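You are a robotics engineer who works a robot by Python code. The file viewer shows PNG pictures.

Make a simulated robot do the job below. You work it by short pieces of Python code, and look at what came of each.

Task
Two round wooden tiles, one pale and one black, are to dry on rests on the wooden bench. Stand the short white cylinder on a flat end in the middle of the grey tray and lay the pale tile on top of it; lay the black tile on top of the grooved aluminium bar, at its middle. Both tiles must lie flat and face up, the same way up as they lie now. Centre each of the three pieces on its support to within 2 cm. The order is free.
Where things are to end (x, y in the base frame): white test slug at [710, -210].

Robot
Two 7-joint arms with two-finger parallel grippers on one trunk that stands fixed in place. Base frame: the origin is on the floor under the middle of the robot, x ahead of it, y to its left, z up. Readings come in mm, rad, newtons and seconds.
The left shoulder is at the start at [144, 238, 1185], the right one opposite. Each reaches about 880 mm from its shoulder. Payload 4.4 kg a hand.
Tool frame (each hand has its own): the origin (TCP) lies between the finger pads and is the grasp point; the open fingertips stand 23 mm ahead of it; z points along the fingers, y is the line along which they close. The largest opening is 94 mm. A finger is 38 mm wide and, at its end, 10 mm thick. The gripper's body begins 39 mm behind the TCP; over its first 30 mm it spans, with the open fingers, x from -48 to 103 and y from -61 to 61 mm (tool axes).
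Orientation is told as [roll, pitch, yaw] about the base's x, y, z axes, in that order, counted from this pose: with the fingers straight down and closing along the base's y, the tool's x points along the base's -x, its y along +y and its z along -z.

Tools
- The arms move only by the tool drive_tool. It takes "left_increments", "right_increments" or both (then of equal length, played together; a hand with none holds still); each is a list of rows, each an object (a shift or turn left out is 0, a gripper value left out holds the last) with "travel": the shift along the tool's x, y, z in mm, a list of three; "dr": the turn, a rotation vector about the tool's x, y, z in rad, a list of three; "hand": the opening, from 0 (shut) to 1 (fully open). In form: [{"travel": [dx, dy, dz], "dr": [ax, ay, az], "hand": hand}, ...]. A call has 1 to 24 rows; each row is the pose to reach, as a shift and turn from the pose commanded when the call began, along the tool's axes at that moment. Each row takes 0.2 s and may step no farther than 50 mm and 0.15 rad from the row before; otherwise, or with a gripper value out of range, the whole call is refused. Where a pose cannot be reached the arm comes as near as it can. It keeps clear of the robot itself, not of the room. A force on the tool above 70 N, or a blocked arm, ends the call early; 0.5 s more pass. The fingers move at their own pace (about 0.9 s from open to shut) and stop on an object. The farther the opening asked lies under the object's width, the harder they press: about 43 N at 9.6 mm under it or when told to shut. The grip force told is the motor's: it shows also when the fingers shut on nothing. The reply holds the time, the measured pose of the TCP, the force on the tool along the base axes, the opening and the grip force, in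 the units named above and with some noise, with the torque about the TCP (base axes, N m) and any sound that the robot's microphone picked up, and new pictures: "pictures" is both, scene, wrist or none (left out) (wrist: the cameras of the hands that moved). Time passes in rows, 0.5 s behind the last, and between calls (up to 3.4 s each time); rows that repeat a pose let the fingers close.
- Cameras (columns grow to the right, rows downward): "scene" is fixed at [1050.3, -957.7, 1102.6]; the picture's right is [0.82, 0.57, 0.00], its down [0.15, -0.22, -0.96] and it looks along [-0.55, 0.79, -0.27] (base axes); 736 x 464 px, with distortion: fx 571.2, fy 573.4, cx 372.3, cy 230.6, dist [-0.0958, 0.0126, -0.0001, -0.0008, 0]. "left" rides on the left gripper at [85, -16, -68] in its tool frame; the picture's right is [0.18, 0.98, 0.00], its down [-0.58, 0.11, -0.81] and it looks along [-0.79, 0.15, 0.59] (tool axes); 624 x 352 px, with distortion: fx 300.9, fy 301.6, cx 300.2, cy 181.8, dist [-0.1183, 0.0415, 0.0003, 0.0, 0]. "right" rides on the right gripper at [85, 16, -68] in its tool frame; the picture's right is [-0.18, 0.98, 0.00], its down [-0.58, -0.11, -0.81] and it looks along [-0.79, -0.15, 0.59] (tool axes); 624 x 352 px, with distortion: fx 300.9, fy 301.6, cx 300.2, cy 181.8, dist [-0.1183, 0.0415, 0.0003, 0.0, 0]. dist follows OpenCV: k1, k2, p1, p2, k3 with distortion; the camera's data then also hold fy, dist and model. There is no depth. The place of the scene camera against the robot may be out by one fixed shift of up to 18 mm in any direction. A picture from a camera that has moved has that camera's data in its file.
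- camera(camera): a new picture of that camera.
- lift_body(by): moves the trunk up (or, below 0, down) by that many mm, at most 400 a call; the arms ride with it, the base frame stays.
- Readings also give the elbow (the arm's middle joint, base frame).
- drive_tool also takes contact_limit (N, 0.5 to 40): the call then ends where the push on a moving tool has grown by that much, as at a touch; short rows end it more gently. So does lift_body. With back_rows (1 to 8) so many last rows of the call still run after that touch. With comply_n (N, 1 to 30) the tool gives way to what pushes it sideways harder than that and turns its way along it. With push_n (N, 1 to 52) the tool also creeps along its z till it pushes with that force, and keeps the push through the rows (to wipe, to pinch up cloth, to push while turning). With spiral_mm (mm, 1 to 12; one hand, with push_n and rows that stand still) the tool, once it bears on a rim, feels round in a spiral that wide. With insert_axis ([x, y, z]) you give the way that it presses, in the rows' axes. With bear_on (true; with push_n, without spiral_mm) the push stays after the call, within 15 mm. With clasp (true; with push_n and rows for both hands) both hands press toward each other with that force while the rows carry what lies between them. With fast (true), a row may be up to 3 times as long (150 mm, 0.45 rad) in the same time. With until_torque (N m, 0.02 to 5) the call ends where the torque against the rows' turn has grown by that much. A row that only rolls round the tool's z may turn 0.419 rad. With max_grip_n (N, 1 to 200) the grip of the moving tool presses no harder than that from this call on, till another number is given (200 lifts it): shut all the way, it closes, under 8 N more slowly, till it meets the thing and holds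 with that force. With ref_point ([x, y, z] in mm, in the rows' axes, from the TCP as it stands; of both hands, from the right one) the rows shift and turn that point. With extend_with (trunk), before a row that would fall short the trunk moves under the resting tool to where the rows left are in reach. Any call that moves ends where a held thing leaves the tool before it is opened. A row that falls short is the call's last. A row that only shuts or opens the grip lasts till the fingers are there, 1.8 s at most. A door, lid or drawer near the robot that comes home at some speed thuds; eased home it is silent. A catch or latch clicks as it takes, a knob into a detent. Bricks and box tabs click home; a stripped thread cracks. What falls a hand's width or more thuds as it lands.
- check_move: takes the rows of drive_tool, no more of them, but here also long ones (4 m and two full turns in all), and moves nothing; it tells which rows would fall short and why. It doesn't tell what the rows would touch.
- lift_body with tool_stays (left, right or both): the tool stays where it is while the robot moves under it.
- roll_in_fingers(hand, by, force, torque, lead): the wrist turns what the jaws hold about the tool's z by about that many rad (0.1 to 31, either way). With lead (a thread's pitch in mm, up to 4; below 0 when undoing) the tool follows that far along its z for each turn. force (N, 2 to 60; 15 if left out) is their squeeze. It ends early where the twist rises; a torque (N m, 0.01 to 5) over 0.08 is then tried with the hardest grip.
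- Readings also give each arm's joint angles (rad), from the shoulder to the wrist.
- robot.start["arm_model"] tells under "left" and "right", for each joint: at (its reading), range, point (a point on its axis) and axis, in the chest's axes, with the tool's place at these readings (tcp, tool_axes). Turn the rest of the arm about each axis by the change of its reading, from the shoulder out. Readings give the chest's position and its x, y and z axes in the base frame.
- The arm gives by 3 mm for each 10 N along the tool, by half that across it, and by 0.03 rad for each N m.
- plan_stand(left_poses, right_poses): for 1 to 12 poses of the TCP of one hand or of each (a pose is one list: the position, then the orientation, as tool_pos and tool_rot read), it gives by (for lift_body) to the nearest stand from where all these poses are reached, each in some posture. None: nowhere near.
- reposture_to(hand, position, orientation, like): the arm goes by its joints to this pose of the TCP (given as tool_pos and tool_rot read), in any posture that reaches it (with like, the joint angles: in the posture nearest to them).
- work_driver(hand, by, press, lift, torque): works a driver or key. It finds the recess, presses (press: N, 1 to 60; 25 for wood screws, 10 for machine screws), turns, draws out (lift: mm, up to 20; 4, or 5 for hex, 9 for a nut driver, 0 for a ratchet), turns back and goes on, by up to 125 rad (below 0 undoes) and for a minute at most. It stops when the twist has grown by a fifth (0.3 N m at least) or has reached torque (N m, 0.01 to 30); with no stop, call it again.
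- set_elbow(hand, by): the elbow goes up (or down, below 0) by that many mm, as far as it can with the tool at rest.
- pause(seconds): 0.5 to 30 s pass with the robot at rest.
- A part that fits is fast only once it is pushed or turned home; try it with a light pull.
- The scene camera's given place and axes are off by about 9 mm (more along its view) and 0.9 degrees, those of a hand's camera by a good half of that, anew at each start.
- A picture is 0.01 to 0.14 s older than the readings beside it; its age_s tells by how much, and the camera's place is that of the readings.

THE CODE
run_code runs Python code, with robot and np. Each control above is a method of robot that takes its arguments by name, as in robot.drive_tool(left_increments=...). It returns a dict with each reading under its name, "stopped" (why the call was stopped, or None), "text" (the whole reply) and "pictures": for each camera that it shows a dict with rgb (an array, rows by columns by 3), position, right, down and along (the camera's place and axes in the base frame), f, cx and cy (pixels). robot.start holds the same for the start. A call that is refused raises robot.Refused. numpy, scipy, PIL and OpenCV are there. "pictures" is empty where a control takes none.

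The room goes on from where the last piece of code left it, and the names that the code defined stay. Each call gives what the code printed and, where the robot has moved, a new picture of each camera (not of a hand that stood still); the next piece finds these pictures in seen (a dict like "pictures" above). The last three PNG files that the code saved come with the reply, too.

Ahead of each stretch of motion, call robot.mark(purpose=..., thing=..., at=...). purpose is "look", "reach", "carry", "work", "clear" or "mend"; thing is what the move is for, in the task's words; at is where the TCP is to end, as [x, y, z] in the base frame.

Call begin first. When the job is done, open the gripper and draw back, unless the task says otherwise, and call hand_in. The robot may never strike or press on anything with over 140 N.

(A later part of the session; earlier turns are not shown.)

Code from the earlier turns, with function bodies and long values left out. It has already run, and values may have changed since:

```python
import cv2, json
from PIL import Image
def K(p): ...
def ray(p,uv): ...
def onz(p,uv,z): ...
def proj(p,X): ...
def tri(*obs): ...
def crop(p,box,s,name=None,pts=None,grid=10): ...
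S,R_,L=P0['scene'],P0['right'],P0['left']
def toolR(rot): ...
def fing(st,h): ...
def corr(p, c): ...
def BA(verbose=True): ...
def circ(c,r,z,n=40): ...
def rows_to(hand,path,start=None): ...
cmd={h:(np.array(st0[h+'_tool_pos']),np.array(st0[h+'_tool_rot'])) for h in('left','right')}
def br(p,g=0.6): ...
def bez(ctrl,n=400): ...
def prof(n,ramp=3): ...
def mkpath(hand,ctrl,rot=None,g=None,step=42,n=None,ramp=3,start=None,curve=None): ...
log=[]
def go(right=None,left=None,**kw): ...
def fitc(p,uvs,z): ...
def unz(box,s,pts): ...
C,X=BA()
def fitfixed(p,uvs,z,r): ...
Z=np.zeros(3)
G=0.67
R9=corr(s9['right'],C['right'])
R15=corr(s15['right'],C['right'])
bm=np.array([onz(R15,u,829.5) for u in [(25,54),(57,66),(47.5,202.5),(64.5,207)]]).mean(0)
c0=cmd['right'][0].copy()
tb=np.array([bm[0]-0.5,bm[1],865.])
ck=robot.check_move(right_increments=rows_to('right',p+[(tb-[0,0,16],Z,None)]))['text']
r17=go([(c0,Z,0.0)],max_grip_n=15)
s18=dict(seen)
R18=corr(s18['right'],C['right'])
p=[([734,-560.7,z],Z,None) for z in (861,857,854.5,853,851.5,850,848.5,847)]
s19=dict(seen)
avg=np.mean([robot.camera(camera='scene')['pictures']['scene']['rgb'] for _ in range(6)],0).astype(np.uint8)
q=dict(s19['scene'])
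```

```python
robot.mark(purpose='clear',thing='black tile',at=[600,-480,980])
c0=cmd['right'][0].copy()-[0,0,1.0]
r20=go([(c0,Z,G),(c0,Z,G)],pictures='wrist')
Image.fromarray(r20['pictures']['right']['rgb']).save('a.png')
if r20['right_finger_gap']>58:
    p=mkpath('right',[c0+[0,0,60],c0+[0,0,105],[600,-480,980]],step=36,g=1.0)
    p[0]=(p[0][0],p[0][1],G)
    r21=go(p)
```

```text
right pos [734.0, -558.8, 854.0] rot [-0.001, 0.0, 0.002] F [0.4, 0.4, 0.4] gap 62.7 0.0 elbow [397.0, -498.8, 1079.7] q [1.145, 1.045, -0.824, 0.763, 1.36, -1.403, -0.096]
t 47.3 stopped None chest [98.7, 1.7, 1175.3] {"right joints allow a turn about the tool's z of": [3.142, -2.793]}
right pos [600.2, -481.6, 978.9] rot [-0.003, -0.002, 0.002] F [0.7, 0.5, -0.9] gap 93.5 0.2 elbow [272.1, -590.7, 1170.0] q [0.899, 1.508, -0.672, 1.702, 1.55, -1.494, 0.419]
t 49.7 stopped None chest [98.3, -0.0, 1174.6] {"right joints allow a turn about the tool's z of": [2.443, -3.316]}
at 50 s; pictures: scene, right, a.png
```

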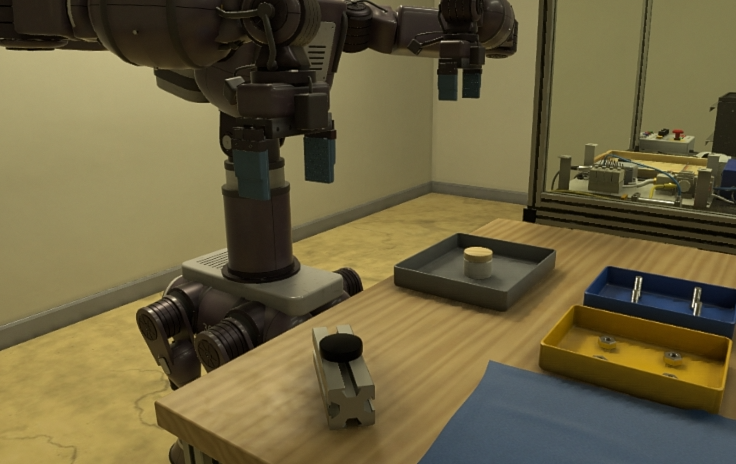

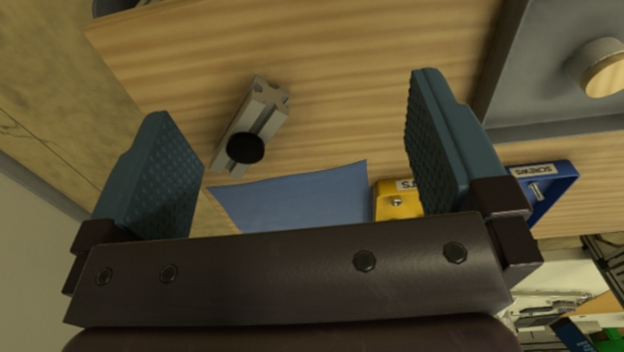

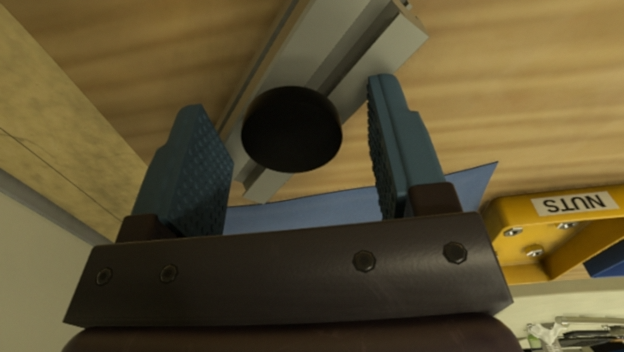

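```python
sf=dict(seen);Sf=corr(sf['scene'],C['scene']);Rf=corr(sf['right'],C['right'])
bmid=(X['b1']+X['b2']+X['b3']+X['b4'])/4;tm=(X['t1']+X['t2']+X['t3']+X['t4'])/4
a=crop(br(Sf,.8),(300,315,390,405),7,None,proj(Sf,circ(bmid,20,bmid[2]+9)))
b=crop(br(Sf,.8),(433,220,523,310),7,None,proj(Sf,np.vstack([circ([710,-210],20,826.5),circ([710,-210],20,793.5)])))
Image.fromarray(np.hstack([a,b])).save('a.png')
print('tray mid',tm,'pale',tri((Sf,(478.3,252)),(Rf,(609.5,76.5))))
print('bar mid',bmid,'black',tri((Sf,(341,343.5)),(Rf,(245,149.5))))
d=np.abs(cv2.GaussianBlur(sf['scene']['rgb'],(3,3),0).astype(int)-cv2.GaussianBlur(S['rgb'],(3,3),0)).max(2)
Image.fromarray(np.clip(d*4,0,255).astype(np.uint8)).save('b.png')
print([l for r in log for l in r['text'].split('\n') if 'sound' in l.lower() or 'heard' in l.lower()])
```

```text
tray mid [ 710.47 -210.28  819.02] pale (array([ 709.87, -211.98,  827.07]), [0.7, 0.7])
bar mid [ 732.38 -561.67  830.34] black (array([ 731.68, -558.28,  838.78]), [0.3, 0.3])
[]
at 50 s; pictures: a.png, b.png
```

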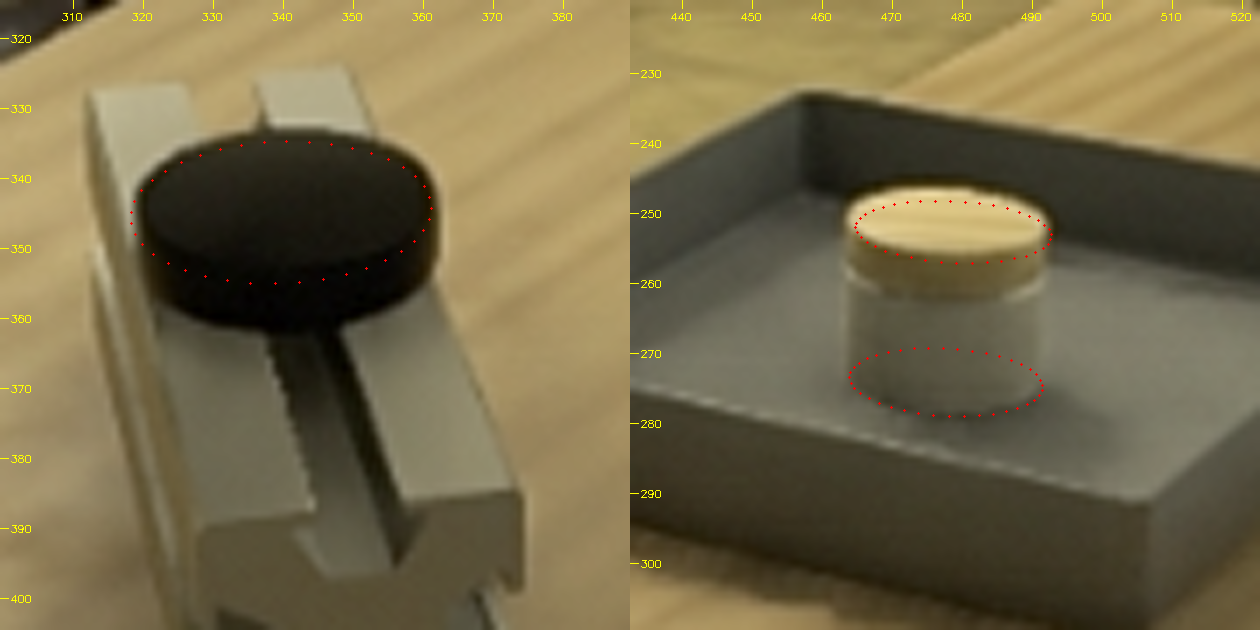

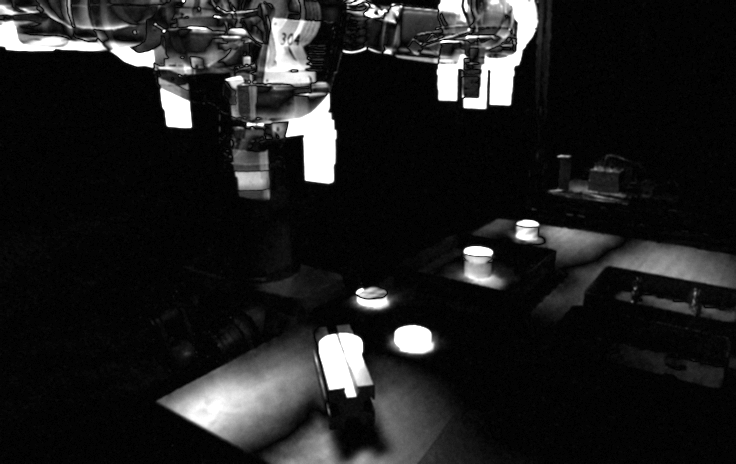

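Request:
hand_in()

```text
Handed in.
```

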